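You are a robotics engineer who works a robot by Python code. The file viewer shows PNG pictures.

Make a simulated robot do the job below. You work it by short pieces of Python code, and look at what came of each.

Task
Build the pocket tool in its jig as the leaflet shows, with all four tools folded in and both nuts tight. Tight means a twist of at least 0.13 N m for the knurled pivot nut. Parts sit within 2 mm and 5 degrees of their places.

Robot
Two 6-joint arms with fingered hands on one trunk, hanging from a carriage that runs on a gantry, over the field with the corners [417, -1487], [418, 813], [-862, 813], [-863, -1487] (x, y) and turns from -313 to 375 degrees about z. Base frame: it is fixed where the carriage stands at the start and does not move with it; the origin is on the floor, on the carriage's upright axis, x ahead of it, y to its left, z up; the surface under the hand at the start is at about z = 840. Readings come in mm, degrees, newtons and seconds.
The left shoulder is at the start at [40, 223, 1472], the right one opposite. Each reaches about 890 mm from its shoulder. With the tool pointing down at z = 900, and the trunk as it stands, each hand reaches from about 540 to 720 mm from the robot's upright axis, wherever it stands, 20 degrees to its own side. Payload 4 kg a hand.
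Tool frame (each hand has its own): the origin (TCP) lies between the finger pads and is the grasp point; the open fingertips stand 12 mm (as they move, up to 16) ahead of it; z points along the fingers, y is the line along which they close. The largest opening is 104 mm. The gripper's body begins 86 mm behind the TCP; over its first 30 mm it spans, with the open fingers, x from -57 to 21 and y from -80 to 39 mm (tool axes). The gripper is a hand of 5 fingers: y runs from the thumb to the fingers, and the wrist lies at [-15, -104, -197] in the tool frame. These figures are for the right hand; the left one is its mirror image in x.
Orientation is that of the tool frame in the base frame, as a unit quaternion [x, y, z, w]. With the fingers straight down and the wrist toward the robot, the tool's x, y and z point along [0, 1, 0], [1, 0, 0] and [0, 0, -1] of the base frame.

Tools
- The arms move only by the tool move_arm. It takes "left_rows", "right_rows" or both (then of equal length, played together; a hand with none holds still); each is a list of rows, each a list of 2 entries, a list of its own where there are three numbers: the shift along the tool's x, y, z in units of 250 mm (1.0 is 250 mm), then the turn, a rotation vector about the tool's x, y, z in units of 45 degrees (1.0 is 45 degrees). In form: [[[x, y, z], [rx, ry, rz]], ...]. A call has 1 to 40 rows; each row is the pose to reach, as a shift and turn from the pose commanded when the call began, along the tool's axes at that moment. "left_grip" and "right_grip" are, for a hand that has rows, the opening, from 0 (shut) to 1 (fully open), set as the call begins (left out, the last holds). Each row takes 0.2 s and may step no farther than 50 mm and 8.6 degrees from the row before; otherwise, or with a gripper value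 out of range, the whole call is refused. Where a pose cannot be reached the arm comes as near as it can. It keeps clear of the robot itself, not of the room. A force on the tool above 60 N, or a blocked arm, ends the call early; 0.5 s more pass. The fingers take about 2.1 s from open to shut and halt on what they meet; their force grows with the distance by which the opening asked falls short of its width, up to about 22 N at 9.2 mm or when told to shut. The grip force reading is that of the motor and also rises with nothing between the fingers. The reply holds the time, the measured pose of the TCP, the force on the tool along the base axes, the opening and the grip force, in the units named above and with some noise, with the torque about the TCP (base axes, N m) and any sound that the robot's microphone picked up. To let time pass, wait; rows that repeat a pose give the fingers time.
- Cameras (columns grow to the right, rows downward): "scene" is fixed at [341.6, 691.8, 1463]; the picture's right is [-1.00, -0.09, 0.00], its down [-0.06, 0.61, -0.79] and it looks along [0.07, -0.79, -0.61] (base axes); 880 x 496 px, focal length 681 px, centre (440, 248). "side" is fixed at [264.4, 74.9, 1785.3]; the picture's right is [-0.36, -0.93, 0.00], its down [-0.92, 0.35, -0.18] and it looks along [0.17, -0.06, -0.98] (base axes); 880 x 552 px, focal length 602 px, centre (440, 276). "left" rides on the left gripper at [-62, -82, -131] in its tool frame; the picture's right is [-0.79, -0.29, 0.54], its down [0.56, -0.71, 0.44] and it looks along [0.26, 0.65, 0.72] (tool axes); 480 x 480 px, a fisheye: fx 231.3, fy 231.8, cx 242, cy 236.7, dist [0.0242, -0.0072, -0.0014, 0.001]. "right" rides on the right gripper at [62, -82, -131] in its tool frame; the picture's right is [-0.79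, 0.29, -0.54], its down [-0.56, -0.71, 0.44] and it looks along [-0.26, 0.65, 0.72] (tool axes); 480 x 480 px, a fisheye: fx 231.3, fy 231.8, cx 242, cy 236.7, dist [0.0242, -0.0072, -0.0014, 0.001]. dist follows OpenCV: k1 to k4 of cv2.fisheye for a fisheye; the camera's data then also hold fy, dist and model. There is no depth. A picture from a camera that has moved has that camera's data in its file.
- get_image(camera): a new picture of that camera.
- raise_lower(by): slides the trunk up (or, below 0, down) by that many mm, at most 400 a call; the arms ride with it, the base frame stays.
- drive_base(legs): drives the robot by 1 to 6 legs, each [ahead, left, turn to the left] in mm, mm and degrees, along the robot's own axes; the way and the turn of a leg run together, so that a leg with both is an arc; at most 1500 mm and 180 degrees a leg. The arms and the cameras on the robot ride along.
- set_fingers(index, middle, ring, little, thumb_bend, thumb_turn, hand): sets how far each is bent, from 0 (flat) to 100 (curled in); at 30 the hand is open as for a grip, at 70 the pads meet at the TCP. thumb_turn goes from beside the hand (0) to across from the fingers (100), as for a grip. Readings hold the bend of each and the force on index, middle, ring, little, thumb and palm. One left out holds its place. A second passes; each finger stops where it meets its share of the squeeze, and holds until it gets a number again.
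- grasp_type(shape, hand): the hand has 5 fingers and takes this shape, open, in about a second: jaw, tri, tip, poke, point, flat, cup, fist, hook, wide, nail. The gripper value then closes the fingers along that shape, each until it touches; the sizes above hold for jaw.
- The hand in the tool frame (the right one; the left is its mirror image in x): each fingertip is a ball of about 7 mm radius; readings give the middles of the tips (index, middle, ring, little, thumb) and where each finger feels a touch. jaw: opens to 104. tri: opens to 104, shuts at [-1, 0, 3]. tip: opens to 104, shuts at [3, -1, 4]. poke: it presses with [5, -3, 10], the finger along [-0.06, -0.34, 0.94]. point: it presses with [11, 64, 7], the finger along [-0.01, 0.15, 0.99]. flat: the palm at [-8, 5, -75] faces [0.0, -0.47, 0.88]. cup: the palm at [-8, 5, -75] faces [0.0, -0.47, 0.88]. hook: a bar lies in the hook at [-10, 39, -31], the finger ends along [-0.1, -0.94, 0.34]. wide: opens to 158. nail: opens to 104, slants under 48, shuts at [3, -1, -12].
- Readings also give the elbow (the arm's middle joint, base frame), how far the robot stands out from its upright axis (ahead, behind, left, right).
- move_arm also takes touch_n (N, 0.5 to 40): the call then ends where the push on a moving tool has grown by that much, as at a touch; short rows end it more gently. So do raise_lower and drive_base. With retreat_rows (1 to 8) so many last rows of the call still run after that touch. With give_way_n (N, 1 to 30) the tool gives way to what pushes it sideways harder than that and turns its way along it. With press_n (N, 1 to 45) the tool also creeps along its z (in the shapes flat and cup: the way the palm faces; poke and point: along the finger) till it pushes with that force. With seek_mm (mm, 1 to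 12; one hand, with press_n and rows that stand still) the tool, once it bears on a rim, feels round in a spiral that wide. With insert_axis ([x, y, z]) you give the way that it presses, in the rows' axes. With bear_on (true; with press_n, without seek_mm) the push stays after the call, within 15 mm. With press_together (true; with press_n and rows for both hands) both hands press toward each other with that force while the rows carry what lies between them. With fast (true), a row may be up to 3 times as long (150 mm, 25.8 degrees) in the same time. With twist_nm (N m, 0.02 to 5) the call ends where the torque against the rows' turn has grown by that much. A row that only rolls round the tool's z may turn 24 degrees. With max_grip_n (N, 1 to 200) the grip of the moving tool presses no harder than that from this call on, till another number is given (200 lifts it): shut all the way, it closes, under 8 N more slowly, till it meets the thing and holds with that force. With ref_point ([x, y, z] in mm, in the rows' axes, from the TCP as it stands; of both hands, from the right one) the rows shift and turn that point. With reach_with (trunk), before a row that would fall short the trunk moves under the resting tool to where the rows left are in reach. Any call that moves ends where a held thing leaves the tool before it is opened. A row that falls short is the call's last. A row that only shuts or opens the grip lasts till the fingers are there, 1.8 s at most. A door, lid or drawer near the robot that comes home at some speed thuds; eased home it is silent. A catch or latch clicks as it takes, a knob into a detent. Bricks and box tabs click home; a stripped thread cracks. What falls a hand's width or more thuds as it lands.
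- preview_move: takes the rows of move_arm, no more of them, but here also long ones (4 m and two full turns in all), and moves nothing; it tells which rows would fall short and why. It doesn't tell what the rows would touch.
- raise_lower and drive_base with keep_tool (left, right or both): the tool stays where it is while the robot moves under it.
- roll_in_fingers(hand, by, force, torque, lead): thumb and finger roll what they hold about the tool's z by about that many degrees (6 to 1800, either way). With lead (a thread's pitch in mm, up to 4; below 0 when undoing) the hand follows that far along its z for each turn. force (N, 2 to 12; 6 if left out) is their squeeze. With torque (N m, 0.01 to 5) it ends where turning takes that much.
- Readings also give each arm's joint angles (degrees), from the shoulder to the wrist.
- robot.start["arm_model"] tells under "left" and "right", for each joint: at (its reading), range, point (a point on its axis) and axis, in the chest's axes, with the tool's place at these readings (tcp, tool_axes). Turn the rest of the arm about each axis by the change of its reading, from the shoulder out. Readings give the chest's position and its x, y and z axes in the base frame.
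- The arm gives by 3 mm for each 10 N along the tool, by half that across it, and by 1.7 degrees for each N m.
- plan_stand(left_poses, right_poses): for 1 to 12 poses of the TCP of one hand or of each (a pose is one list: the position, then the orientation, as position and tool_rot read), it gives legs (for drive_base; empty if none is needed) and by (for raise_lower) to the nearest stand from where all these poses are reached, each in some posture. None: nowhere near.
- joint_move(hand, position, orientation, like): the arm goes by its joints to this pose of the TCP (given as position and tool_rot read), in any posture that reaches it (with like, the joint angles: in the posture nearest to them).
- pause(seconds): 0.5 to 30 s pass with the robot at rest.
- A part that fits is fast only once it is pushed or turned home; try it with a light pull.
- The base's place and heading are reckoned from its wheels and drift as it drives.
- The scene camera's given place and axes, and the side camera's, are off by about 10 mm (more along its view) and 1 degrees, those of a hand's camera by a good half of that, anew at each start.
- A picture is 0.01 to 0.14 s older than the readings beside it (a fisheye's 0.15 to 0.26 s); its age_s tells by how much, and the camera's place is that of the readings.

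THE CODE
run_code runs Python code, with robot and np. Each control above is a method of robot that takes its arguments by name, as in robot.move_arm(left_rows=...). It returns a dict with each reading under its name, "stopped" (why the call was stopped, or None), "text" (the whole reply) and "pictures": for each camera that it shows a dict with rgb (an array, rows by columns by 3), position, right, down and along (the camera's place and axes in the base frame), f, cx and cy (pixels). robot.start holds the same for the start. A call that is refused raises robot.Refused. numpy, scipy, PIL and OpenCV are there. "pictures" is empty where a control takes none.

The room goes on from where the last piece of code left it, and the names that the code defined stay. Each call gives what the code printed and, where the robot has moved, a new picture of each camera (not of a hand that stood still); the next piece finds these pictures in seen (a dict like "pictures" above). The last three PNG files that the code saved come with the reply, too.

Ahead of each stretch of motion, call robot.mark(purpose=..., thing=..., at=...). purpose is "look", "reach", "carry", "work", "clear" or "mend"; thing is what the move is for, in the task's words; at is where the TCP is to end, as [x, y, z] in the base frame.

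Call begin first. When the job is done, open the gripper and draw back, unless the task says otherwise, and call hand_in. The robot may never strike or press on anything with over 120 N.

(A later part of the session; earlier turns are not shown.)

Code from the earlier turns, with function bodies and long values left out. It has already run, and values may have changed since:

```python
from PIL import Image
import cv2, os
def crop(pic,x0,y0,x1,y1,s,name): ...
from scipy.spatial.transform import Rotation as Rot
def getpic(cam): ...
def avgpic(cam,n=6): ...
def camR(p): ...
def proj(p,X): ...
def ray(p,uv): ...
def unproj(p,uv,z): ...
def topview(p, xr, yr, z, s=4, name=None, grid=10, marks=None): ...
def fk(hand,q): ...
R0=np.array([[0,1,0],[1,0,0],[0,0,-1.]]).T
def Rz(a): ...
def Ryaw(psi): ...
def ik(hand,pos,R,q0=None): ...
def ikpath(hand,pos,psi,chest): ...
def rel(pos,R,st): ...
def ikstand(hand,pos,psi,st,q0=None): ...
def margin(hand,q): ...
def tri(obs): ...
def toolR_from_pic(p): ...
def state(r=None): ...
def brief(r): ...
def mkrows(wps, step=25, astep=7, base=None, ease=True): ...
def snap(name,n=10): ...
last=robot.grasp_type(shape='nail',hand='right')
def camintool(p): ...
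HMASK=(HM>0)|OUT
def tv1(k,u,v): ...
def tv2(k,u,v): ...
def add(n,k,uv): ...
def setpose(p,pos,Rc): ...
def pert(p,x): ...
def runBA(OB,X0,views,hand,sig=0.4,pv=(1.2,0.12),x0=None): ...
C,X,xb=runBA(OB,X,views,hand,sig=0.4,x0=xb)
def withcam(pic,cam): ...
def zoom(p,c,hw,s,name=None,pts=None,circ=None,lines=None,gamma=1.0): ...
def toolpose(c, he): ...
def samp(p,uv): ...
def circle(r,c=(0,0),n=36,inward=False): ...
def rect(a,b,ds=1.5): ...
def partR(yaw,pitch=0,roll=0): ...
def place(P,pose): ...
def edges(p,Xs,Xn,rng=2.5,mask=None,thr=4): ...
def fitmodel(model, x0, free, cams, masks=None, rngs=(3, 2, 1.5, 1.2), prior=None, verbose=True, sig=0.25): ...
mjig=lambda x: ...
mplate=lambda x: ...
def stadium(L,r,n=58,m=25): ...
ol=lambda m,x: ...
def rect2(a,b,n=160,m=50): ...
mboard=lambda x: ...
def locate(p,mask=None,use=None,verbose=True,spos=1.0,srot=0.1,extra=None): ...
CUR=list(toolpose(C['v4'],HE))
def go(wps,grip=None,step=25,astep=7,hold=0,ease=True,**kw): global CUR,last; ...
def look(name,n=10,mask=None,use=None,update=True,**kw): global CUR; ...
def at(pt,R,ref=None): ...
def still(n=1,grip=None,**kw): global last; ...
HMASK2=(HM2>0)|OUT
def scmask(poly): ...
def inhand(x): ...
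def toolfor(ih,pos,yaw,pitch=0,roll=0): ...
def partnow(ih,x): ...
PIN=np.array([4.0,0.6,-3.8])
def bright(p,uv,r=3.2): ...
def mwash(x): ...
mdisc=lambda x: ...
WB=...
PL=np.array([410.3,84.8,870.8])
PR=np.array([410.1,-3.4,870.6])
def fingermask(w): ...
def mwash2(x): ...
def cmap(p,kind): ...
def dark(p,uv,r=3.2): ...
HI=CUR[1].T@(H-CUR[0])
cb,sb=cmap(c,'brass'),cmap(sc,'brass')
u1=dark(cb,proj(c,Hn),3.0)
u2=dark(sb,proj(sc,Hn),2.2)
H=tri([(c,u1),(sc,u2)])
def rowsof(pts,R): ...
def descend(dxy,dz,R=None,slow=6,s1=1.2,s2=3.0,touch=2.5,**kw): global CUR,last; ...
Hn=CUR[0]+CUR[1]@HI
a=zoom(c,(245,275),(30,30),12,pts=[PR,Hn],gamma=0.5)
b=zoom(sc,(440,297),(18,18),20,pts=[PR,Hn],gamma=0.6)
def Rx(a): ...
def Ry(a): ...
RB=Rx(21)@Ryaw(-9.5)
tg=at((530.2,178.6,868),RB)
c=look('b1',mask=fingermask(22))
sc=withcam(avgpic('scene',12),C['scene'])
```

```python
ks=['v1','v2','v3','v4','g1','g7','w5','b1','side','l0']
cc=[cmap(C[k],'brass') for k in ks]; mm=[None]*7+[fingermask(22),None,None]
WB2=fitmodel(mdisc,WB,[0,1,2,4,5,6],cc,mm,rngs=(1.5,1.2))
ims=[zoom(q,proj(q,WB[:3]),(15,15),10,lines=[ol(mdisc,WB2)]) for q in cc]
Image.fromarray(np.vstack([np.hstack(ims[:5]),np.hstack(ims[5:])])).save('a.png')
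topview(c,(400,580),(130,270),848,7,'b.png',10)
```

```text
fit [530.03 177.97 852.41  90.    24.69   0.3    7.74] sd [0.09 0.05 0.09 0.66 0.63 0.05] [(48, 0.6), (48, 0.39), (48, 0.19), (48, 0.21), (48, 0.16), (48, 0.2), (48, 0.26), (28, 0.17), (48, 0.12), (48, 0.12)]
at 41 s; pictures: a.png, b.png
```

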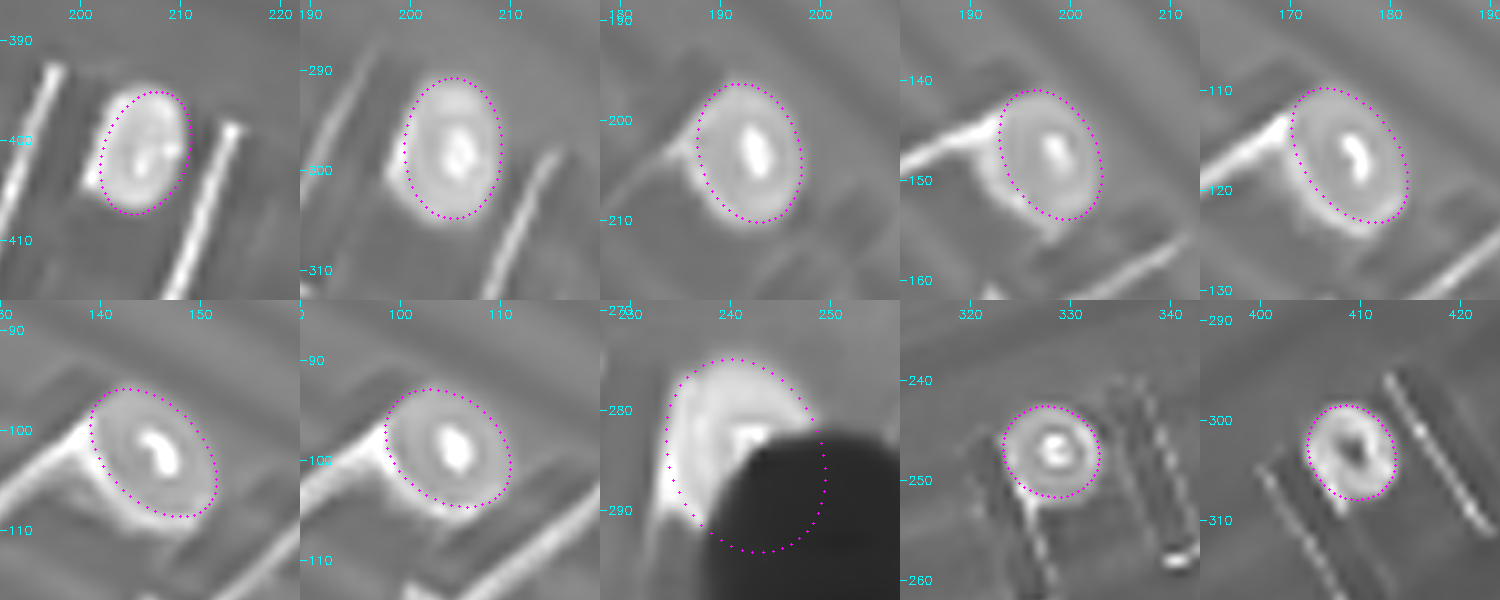

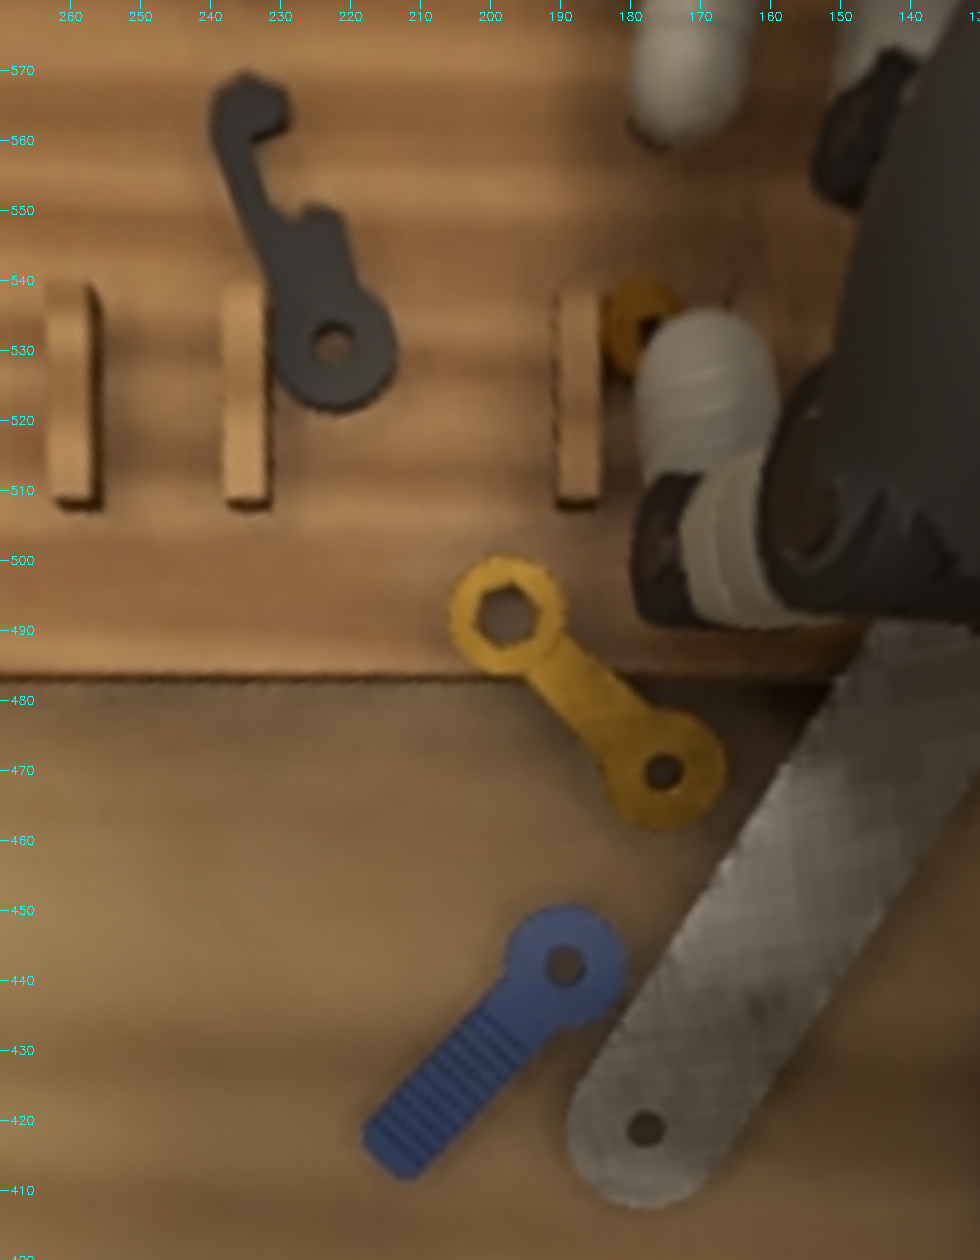

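```python
tg=at((530.4,178.4,849.6),RB)
d=tg[0]-CUR[0]; print(d)
pts=[CUR[0]+[d[0],d[1],-z] for z in [3,7,11,14,16,17.5,18.7,-d[2]]]
last=robot.move_arm(right_rows=rowsof(pts,RB)+rowsof(pts[-1:],RB),touch_n=2.0); brief(last); print(last.get('right_touch')); CUR=[pts[-1],RB]
c=look('b2',mask=fingermask(22)); print('pinch',CUR[0]+CUR[1]@PIN)
sc=withcam(avgpic('scene',12),C['scene'])
zoom(c,(240,280),(50,60),10,'a.png',lines=[ol(mdisc,WB2)],gamma=0.6,pts=[CUR[0]+CUR[1]@PIN])
zoom(sc,(335,390),(60,35),11,'b.png',lines=[ol(mdisc,WB2)],gamma=0.7)
```

```text
[  1.14  -1.86 -20.35]
t 42.9 pos [528.6 178.  844.4] rpy [21.08  3.29 -9.21] F [-0.9, 0.3, -0.9]  T [0.01, 0.02, -0.04] w 22.3 gf 0.0 ff [0.0, 0.0, 0.0, 0.1, 0.1, 0.0] stopped None
   tips [7.0, 17.3, -11.1] [0.8, -19.2, -13.5] q [5.5, 6.5, 0.0, 73.7, 24.9, -43.8, 5.2]
   >> right joints allow a turn about the tool's z of: [110.0, -60.0]
None
loc d [ 0.46 -2.03 -0.63 -0.04  0.03  0.07] sd [0.26 0.23 0.2 ] n 341 med 0.18 tool [528.88 176.59 845.5 ] [20.86  3.43 -9.19]
   seen - expected [-0.27  0.42  0.82] [ 0.13  0.02 -0.32]
pinch [530.15 178.8  850.43]
at 43 s; pictures: scene, right, side, a.png, b.png
```

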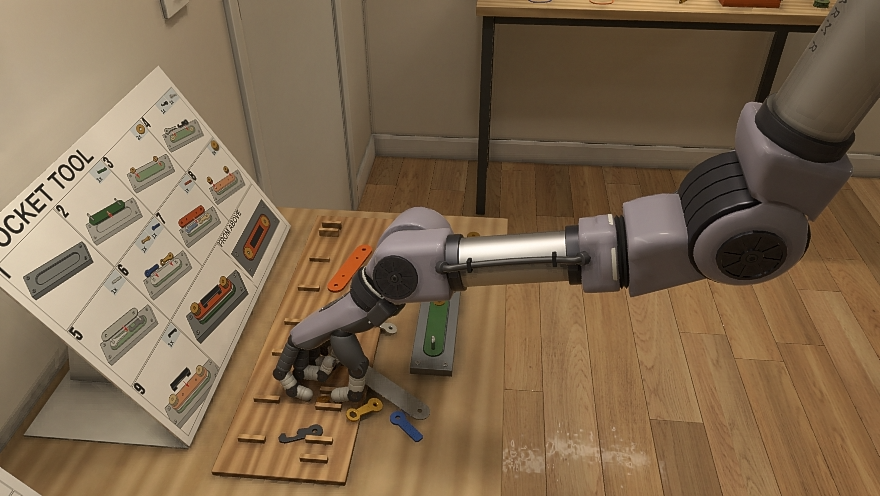

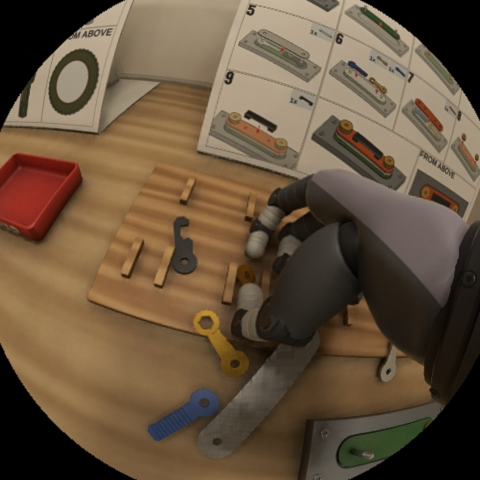

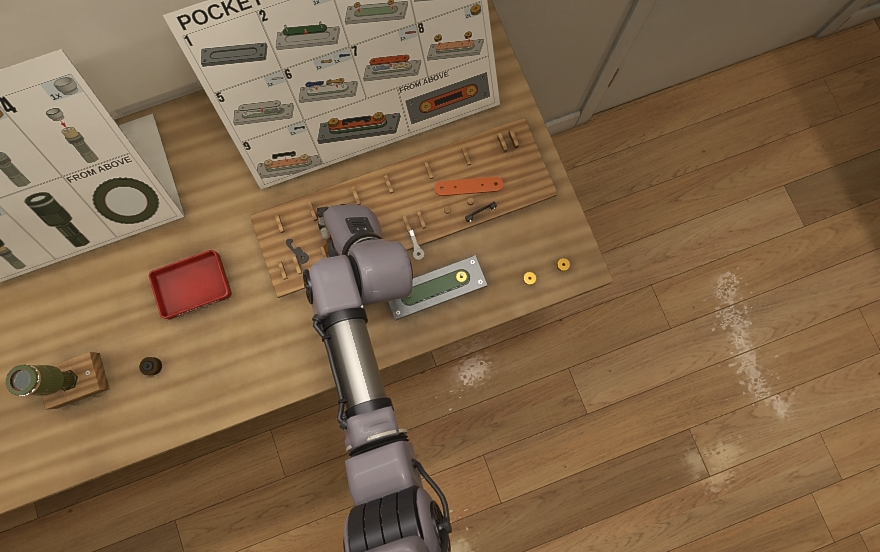

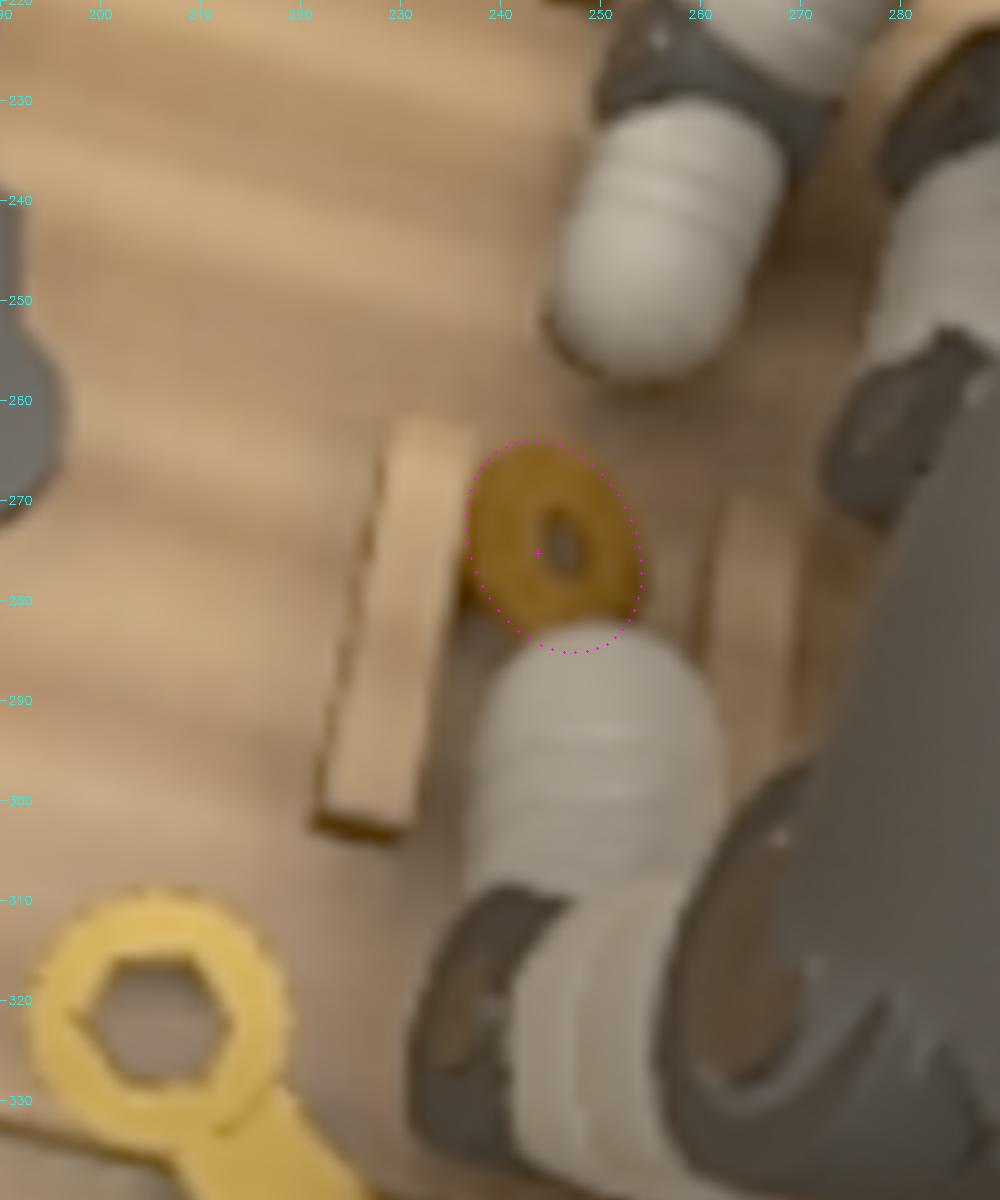

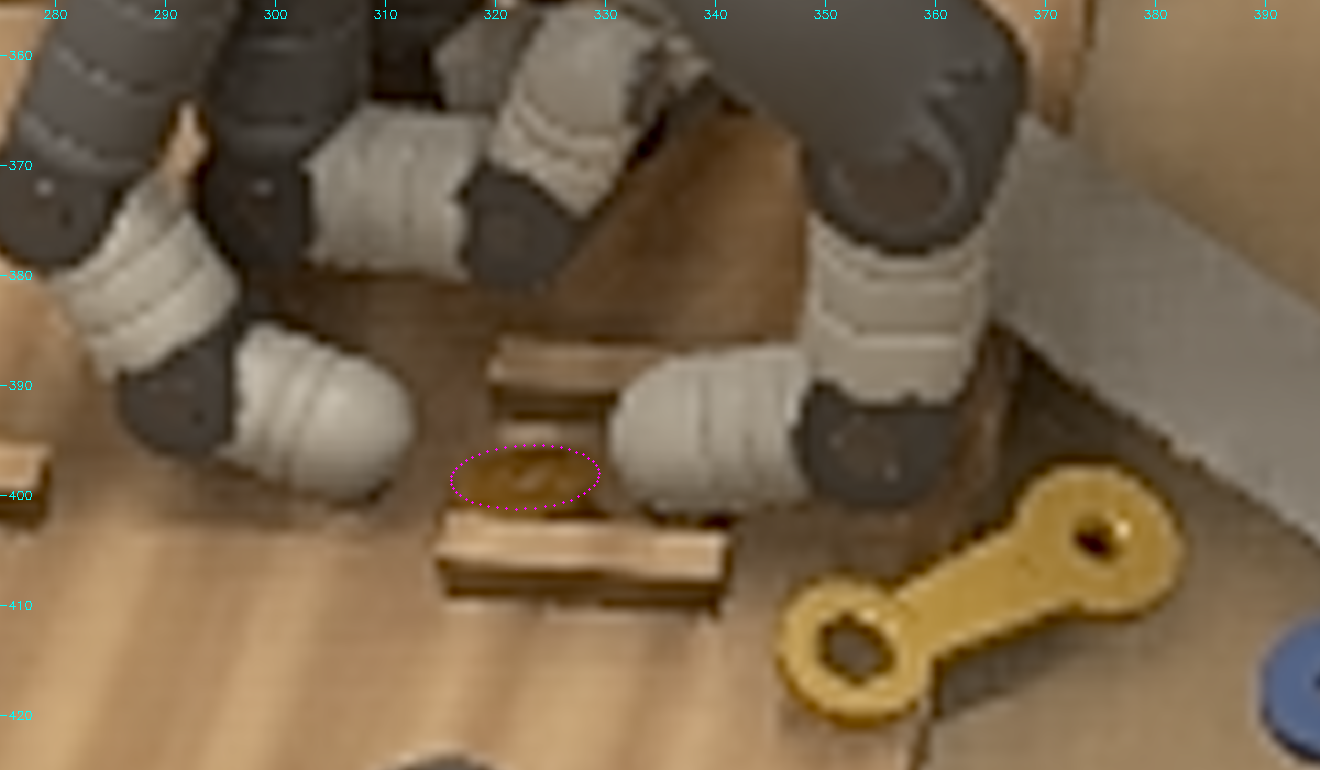

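```python
go([(CUR[0]+[0,-0.2,-1.1],CUR[1])],hold=1,touch_n=2)
still(1,grip=0.0,max_grip_n=5)
c=look('b3',mask=fingermask(10)); print('pinch',CUR[0]+CUR[1]@PIN)
sc=withcam(avgpic('scene',12),C['scene'])
zoom(c,(245,275),(35,40),12,'a.png',lines=[ol(mdisc,WB2)],gamma=0.6,pts=[CUR[0]+CUR[1]@PIN])
zoom(sc,(325,392),(40,25),15,'b.png',lines=[ol(mdisc,WB2)],gamma=0.7)
```

```text
t 43.5 pos [529.1 177.7 844. ] rpy [20.91  3.3  -9.38] F [0.6, 0.9, 0.2]  T [0.01, -0.02, 0.01] w 22.4 gf 0.1 ff [0.3, 0.1, 0.1, 0.0, 0.1, 0.0] stopped None
   tips [7.2, 17.0, -12.0] [0.8, -19.2, -13.5] q [5.6, 6.5, 0.0, 73.4, 25.0, -43.6, 5.1]
   >> right joints allow a turn about the tool's z of: [110.0, -60.0]
t 44.2 pos [528.9 177.9 843.9] rpy [20.91  3.3  -9.38] F [-0.2, 1.2, 1.8] [-0.09, 0.2, 0.33] T [-0.02, 0.02, -0.06] w 11.2 gf 0.8 ff [1.3, 0.1, 0.0, 0.0, 2.9, 0.0] stopped None
   tips [7.4, 9.8, -10.7] [1.0, -15.5, -13.2] q [5.6, 6.5, 0.0, 73.5, 24.9, -43.7, 5.2]
   >> right joints allow a turn about the tool's z of: [110.0, -60.0]
   touch [[2.1, 6.6, -5.4], None, None, None, [-1.5, -9.5, -6.0]]
loc d [-0.04 -1.35  0.25 -0.03  0.04  0.07] sd [0.25 0.23 0.2 ] n 335 med 0.17 tool [529.02 176.76 843.83] [20.86  3.41 -9.22]
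   seen - expected [ 0.14  0.37 -0.57] [-0.01 -0.02 -0.03]
pinch [530.28 178.97 848.76]
at 44 s; pictures: scene, right, side, a.png, b.png
```

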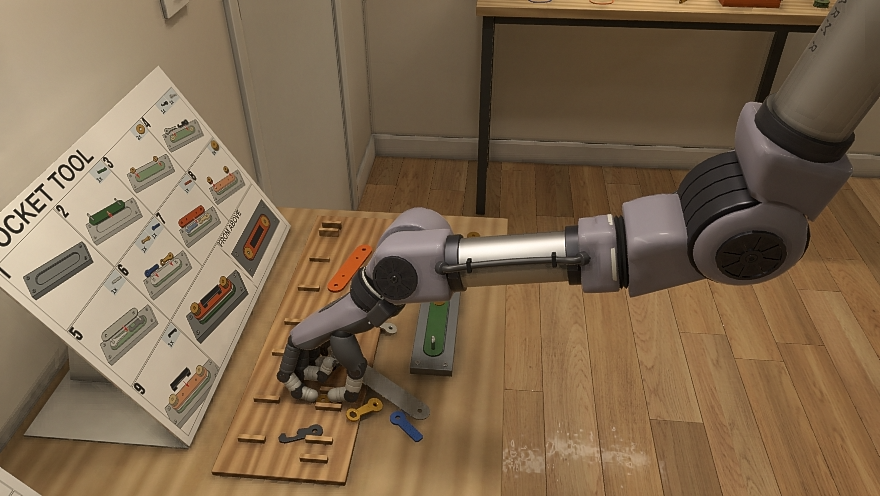

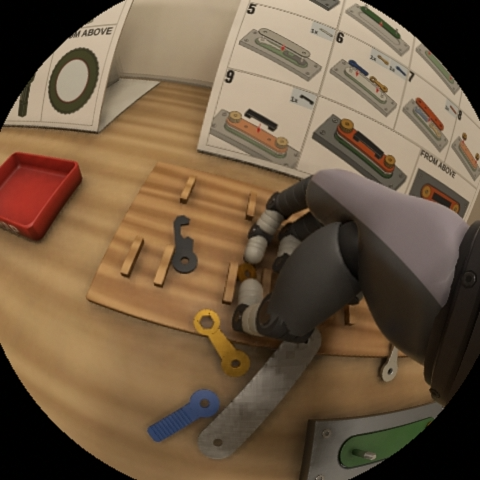

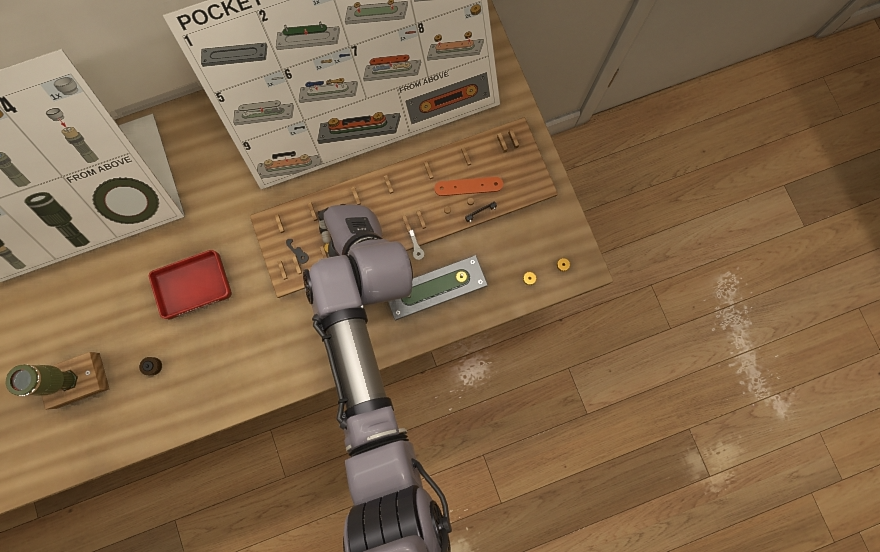

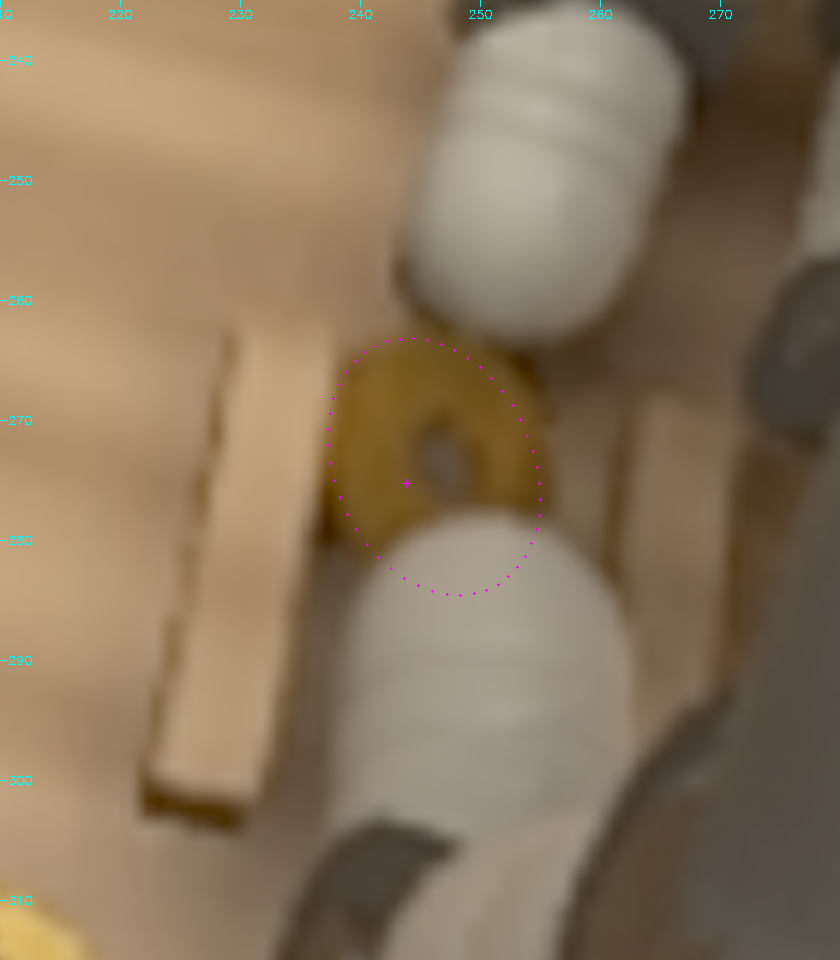

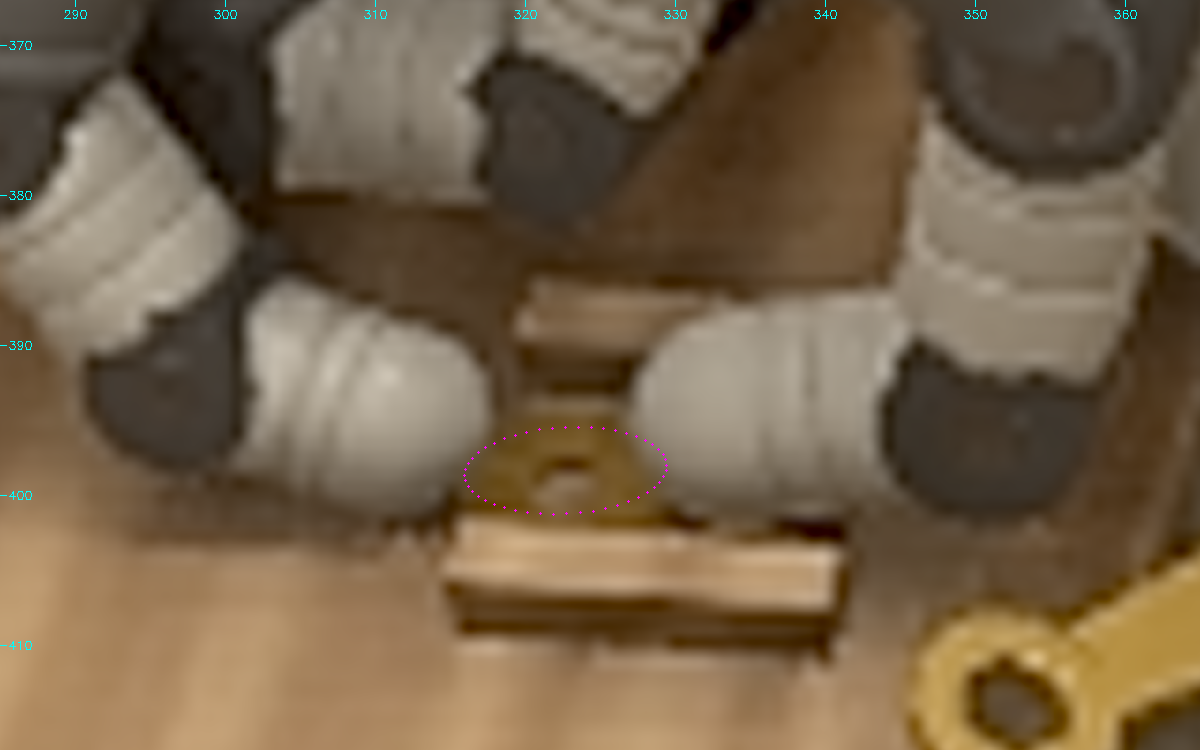

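```python
still(2)
robot.mark(purpose='carry',thing='second washer',at=[409,81,848])
go([(CUR[0]+[0,-2,8],CUR[1]),(CUR[0]+[-4,-6,30],CUR[1])],step=7,ease=False)
c=look('b4',mask=fingermask(10))
sc=withcam(avgpic('scene',12),C['scene'])
Hn=CUR[0]+CUR[1]@HI
a=zoom(c,(245,275),(20,20),16,pts=[Hn],gamma=0.5); b=zoom(sc,proj(sc,Hn),(16,16),20,pts=[Hn],gamma=0.6)
Image.fromarray(np.hstack([a,b])).save('a.png')
```

```text
t 45.1 pos [529. 178. 844.] rpy [20.91  3.3  -9.38] F [0.2, -0.2, 1.5] [0.04, 0.33, 1.28] T [0.02, 0.0, -0.02] w 8.4 gf 2.7 ff [2.7, 0.0, 0.1, 0.1, 4.0, 0.0] stopped None
   tips [7.5, 9.7, -11.2] [1.0, -15.5, -13.2] q [5.6, 6.5, 0.0, 73.5, 24.9, -43.7, 5.2]
   >> right joints allow a turn about the tool's z of: [110.0, -60.0]
   touch [[1.6, 5.3, -5.1], None, None, None, [-1.3, -9.4, -6.7]]
t 46.6 pos [523.9 171.5 873.3] rpy [20.91  3.3  -9.38] F [0.5, 0.7, -0.3]  T [0.02, 0.02, 0.0] w 8.3 gf 2.9 ff [2.5, 0.0, 0.0, 0.0, 2.6, 0.0] stopped None
   tips [7.5, 9.7, -11.2] [0.2, -14.9, -13.7] q [3.2, 8.0, 0.0, 81.4, 24.2, -48.7, 8.4]
   >> right joints allow a turn about the tool's z of: [130.0, -80.0]
loc d [ 0.79 -0.1  -0.02 -0.03  0.16  0.08] sd [0.26 0.24 0.23] n 447 med 0.18 tool [523.95 170.09 872.31] [20.99  3.49 -9.19]
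   seen - expected [-1.06 -0.67 -1.52] [0.15 0.05 0.02]
at 47 s; pictures: scene, right, side, a.png
```

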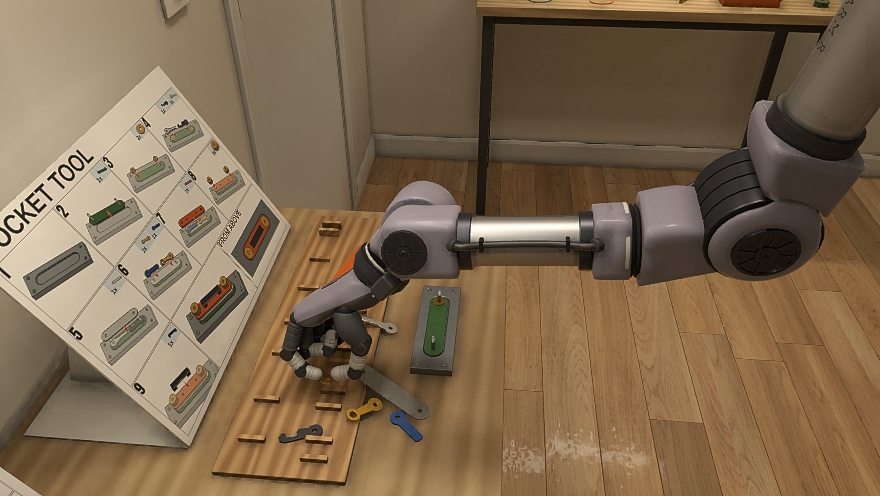

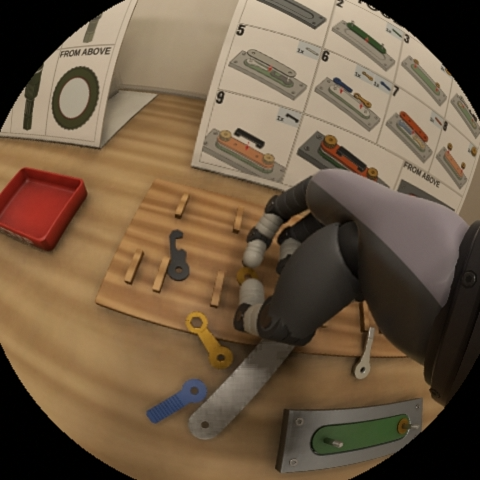

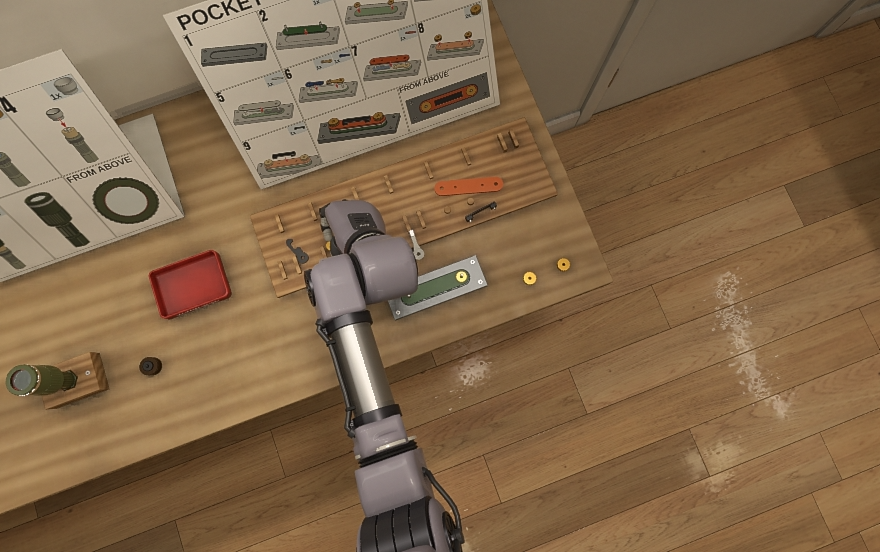

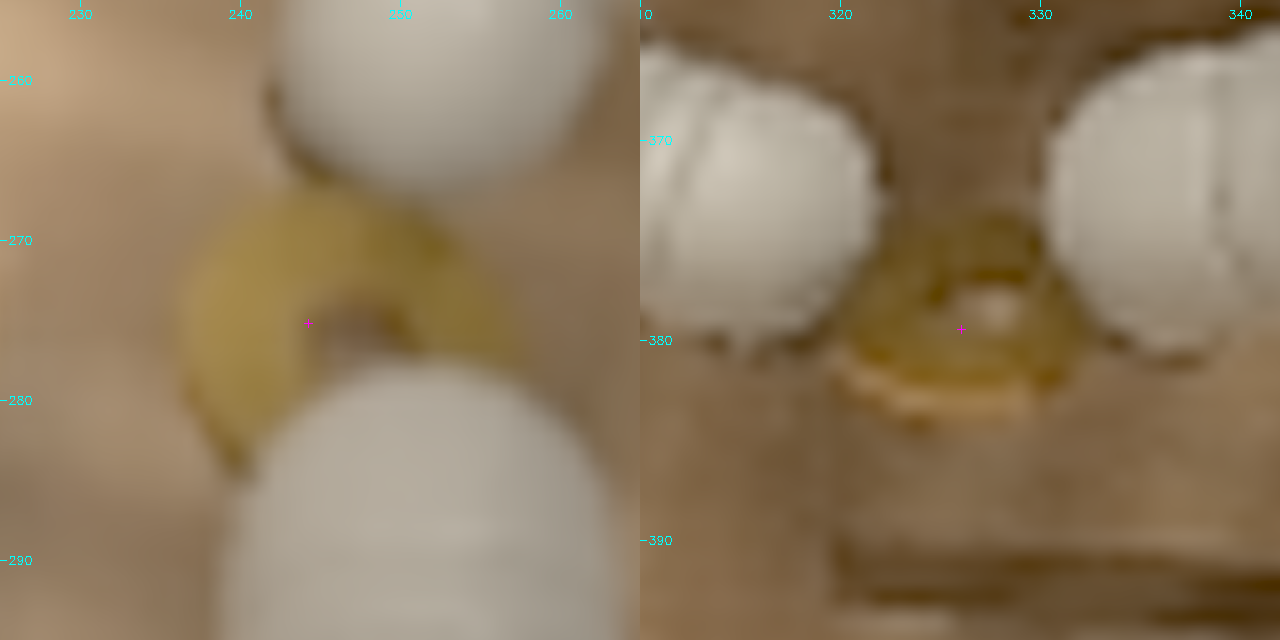

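```python
cb,sb=cmap(c,'brass'),cmap(sc,'brass')
H=tri([(c,(247.3,276.5)),(sc,(327,378))]); print(H,CUR[1].T@(H-CUR[0]))
fm2=np.zeros((480,480),np.uint8); cv2.circle(fm2,(251,290),14,1,-1); cv2.circle(fm2,(252,257),11,1,-1); fm2=fm2>0
ms2=np.zeros((496,880),np.uint8); cv2.circle(ms2,(315,373),8,1,-1); cv2.circle(ms2,(337,373),8,1,-1); ms2=ms2>0
x0=np.r_[H+[0,0,1],90,0,0,8.0]
Wc=fitmodel(mwash2,x0,[0,1,2,4,5],[cb,sb],[fm2,ms2],rngs=(2,1.5,1.2))
Wd=fitmodel(mwash2,x0,[0,1,2,4,5],[c,sc],[fm2,ms2],rngs=(2,1.5,1.2))
def wl(W): 
    lo=W.copy(); lo[:3]-=partR(*W[3:6])[:,2]*3
    return [ol(mdisc,W),place(circle(2.7)[0],W),place(circle(8,n=20)[0],lo)]
a=zoom(c,(245,275),(20,20),16,lines=wl(Wd),gamma=0.5); b=zoom(sc,proj(sc,Hn),(16,16),20,lines=wl(Wd),gamma=0.6)
a2=zoom(cb,(245,275),(20,20),16,lines=wl(Wc)); b2=zoom(sb,proj(sc,Hn),(16,16),20,lines=wl(Wc))
Image.fromarray(np.vstack([np.hstack([a,b]),np.hstack([a2,b2])])).save('a.png')
```

```text
[523.91 170.02 879.06] [ 2.34 -0.44 -6.32]
fit [523.45 169.97 878.65  90.     7.62  -3.56   8.  ] sd [0.16 0.13 0.27 1.25 1.77] [(36, 0.16), (36, 0.28)]
fit [523.68 169.89 878.7   90.     8.8   -3.14   8.  ] sd [0.17 0.1  0.24 1.11 1.83] [(31, 0.14), (34, 0.24)]
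at 47 s; pictures: a.png
```

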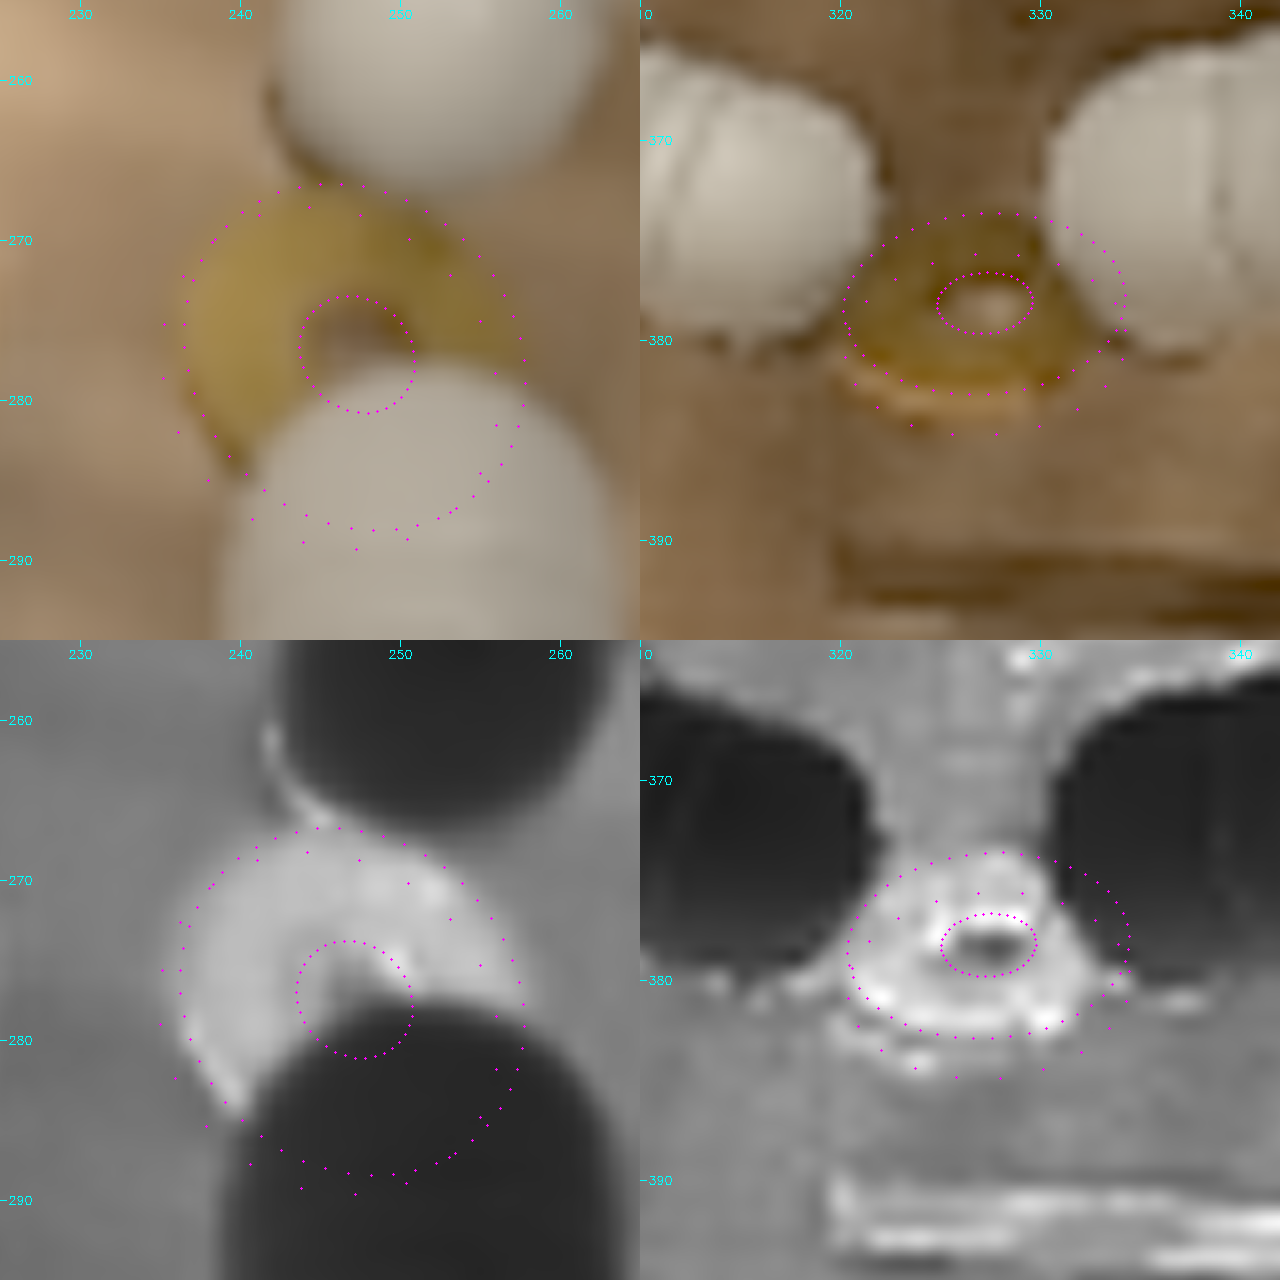

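```python
for k in ['w7','b1','b2','b4']:
    u=bright(C[k],proj(C[k],PL+[0.5,0,0]),2.8); print(k,unproj(C[k],u,870.8))
Wd[3:6]=[90,8.2,-2]
IH=inhand(Wd); print(IH[0])
tg=toolfor(IH,PL+[0.5,0,7],90)
print(Rot.from_matrix(tg[1]@R0.T).as_euler('xyz',degrees=True))
go([(CUR[0]+[-15,-12,14],CUR[1]),(tg[0]+[6,4,20],tg[1]),(tg[0]+[0,0,12],tg[1]),tg],step=18,hold=1)
c=look('b5',mask=fingermask(10))
sc=withcam(avgpic('scene',12),C['scene']); cb,sb=cmap(c,'brass'),cmap(sc,'brass')
W5=partnow(IH,Wd); print(W5)
def scfingers(sc,w):
    m=np.zeros((496,880),np.uint8)
    for t,r in [((7.5,w/2+7.5,-11.9),7.3),((0.5,-w/2-7.5,-12.7),7.8)]:
        cv2.circle(m,tuple(np.round(proj(sc,CUR[0]+CUR[1]@np.array(t))).astype(int).tolist()),int(r),1,-1)
    return m>0
W5b=fitmodel(mwash2,W5,[0,1,2,4,5],[cb,sb],[fm2,scfingers(sc,8.3)],rngs=(1.5,1.2))
a=zoom(c,(245,275),(20,20),16,lines=wl(W5),gamma=0.5,pts=[PL]); b=zoom(sc,proj(sc,W5[:3])+[0,5],(16,16),20,lines=wl(W5),gamma=0.6,pts=[PL,PL-[0,0,20]])
Image.fromarray(np.hstack([a,b])).save('a.png')
```

```text
w7 [410.77  84.09 870.8 ]
b1 [410.47  84.18 870.8 ]
b2 [410.41  84.17 870.8 ]
b4 [410.61  84.36 870.8 ]
[ 2.06 -0.62 -6.03]
[12.56  4.12 -9.61]
t 49.4 pos [412.7  84.8 873. ] rpy [12.38  3.98 -9.53] F [0.6, -0.7, 0.4]  T [-0.03, -0.01, 0.01] w 8.3 gf 2.9 ff [2.6, 0.0, 0.0, 0.0, 2.6, 0.0] stopped None
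   tips [7.5, 9.7, -11.2] [0.2, -14.9, -13.7] q [-15.3, 19.8, 0.0, 96.4, 24.3, -46.0, 13.4]
   >> right joints allow a turn about the tool's z of: [170.0, -160.0]
loc d [ 0.37  1.03 -0.3   0.02  0.1  -0.06] sd [0.29 0.26 0.19] n 448 med 0.19 tool [410.7   83.55 872.26] [12.39  4.07 -9.49]
   seen - expected [-0.15 -0.54  0.82] [-0.17 -0.03  0.13]
[410.65  84.28 878.62  90.13  -0.17  -0.03   8.  ]
fit [410.97  84.13 877.73  90.13  -3.05   3.04   8.  ] sd [0.21 0.19 0.36 1.55 2.44] [(32, 0.23), (30, 0.17)]
at 49 s; pictures: scene, right, side, a.png
```

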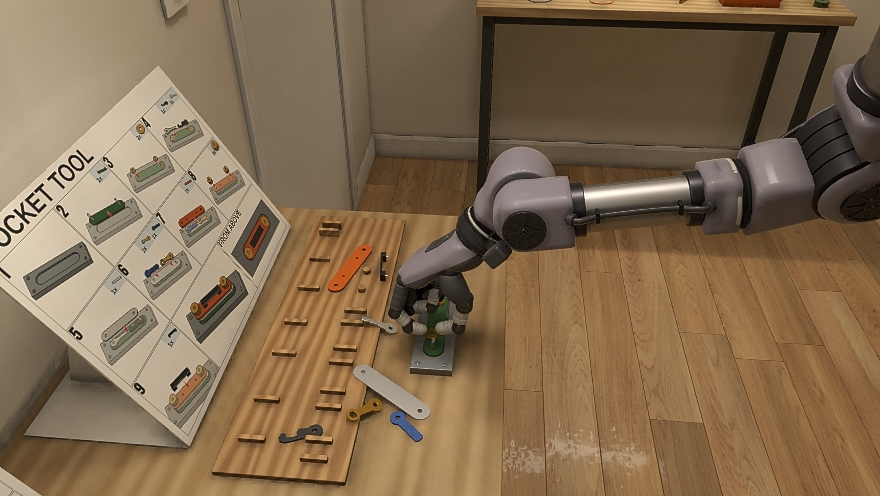

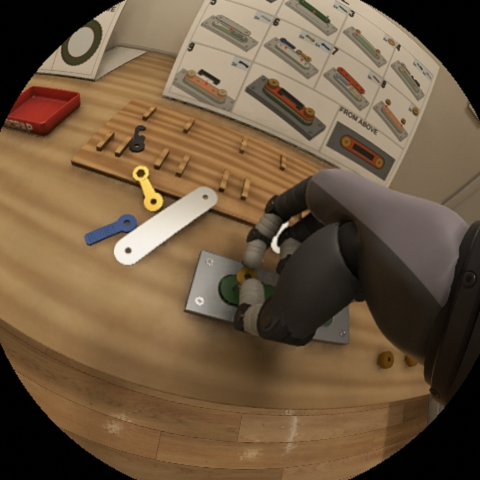

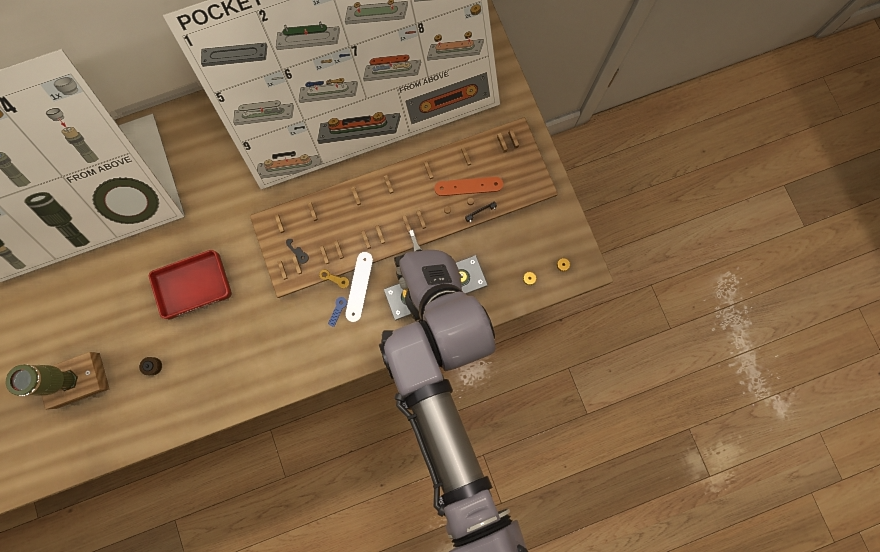

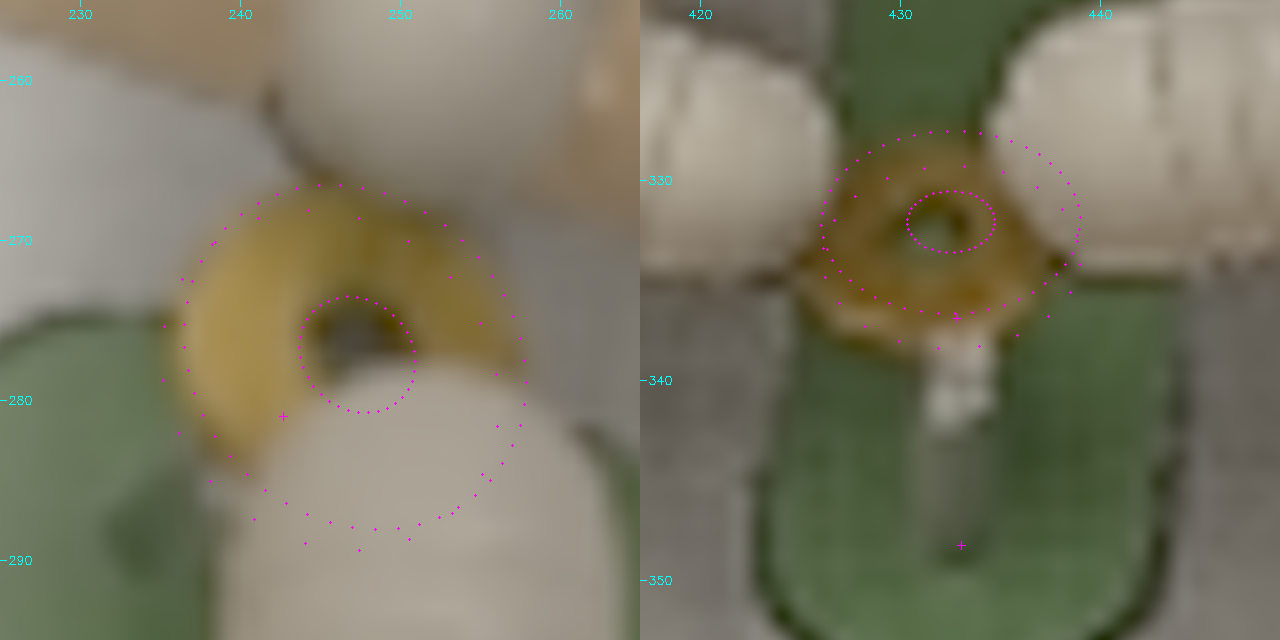

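```python
u1=dark(cb,(247,276.2),2.8); u2=dark(sb,(431.7,332.6),2.2); H=tri([(c,u1),(sc,u2)]); print(u1,u2,H,proj(c,H),proj(sc,H))
f=sc['f32']
for v in range(338,350,2):
    row=f[v,428:439]; w=(row[:,0]+row[:,2])/row[:,1]; w=w-np.median(np.r_[w[:2],w[-2:]]); w=np.clip(w,0,None); print(v,(w*np.arange(428,439)).sum()/w.sum())
print(proj(sc,[410.5,84.2,870.8]),proj(sc,[410.5,84.2,850.8]))
zoom(sb,(432,335),(16,16),25,'a.png',pts=[H])
```

```text
[248.57 279.89] [431.44 333.  ] [412.06  80.86 872.98] [249.11 279.36] [431.75 333.32]
338 431.965638426113
340 432.5802710461965
342 432.4553932082885
344 432.249466273523
346 432.29111865784773
348 431.98849569803497
[432.74 336.55] [432.93 347.89]
at 49 s; pictures: a.png
```

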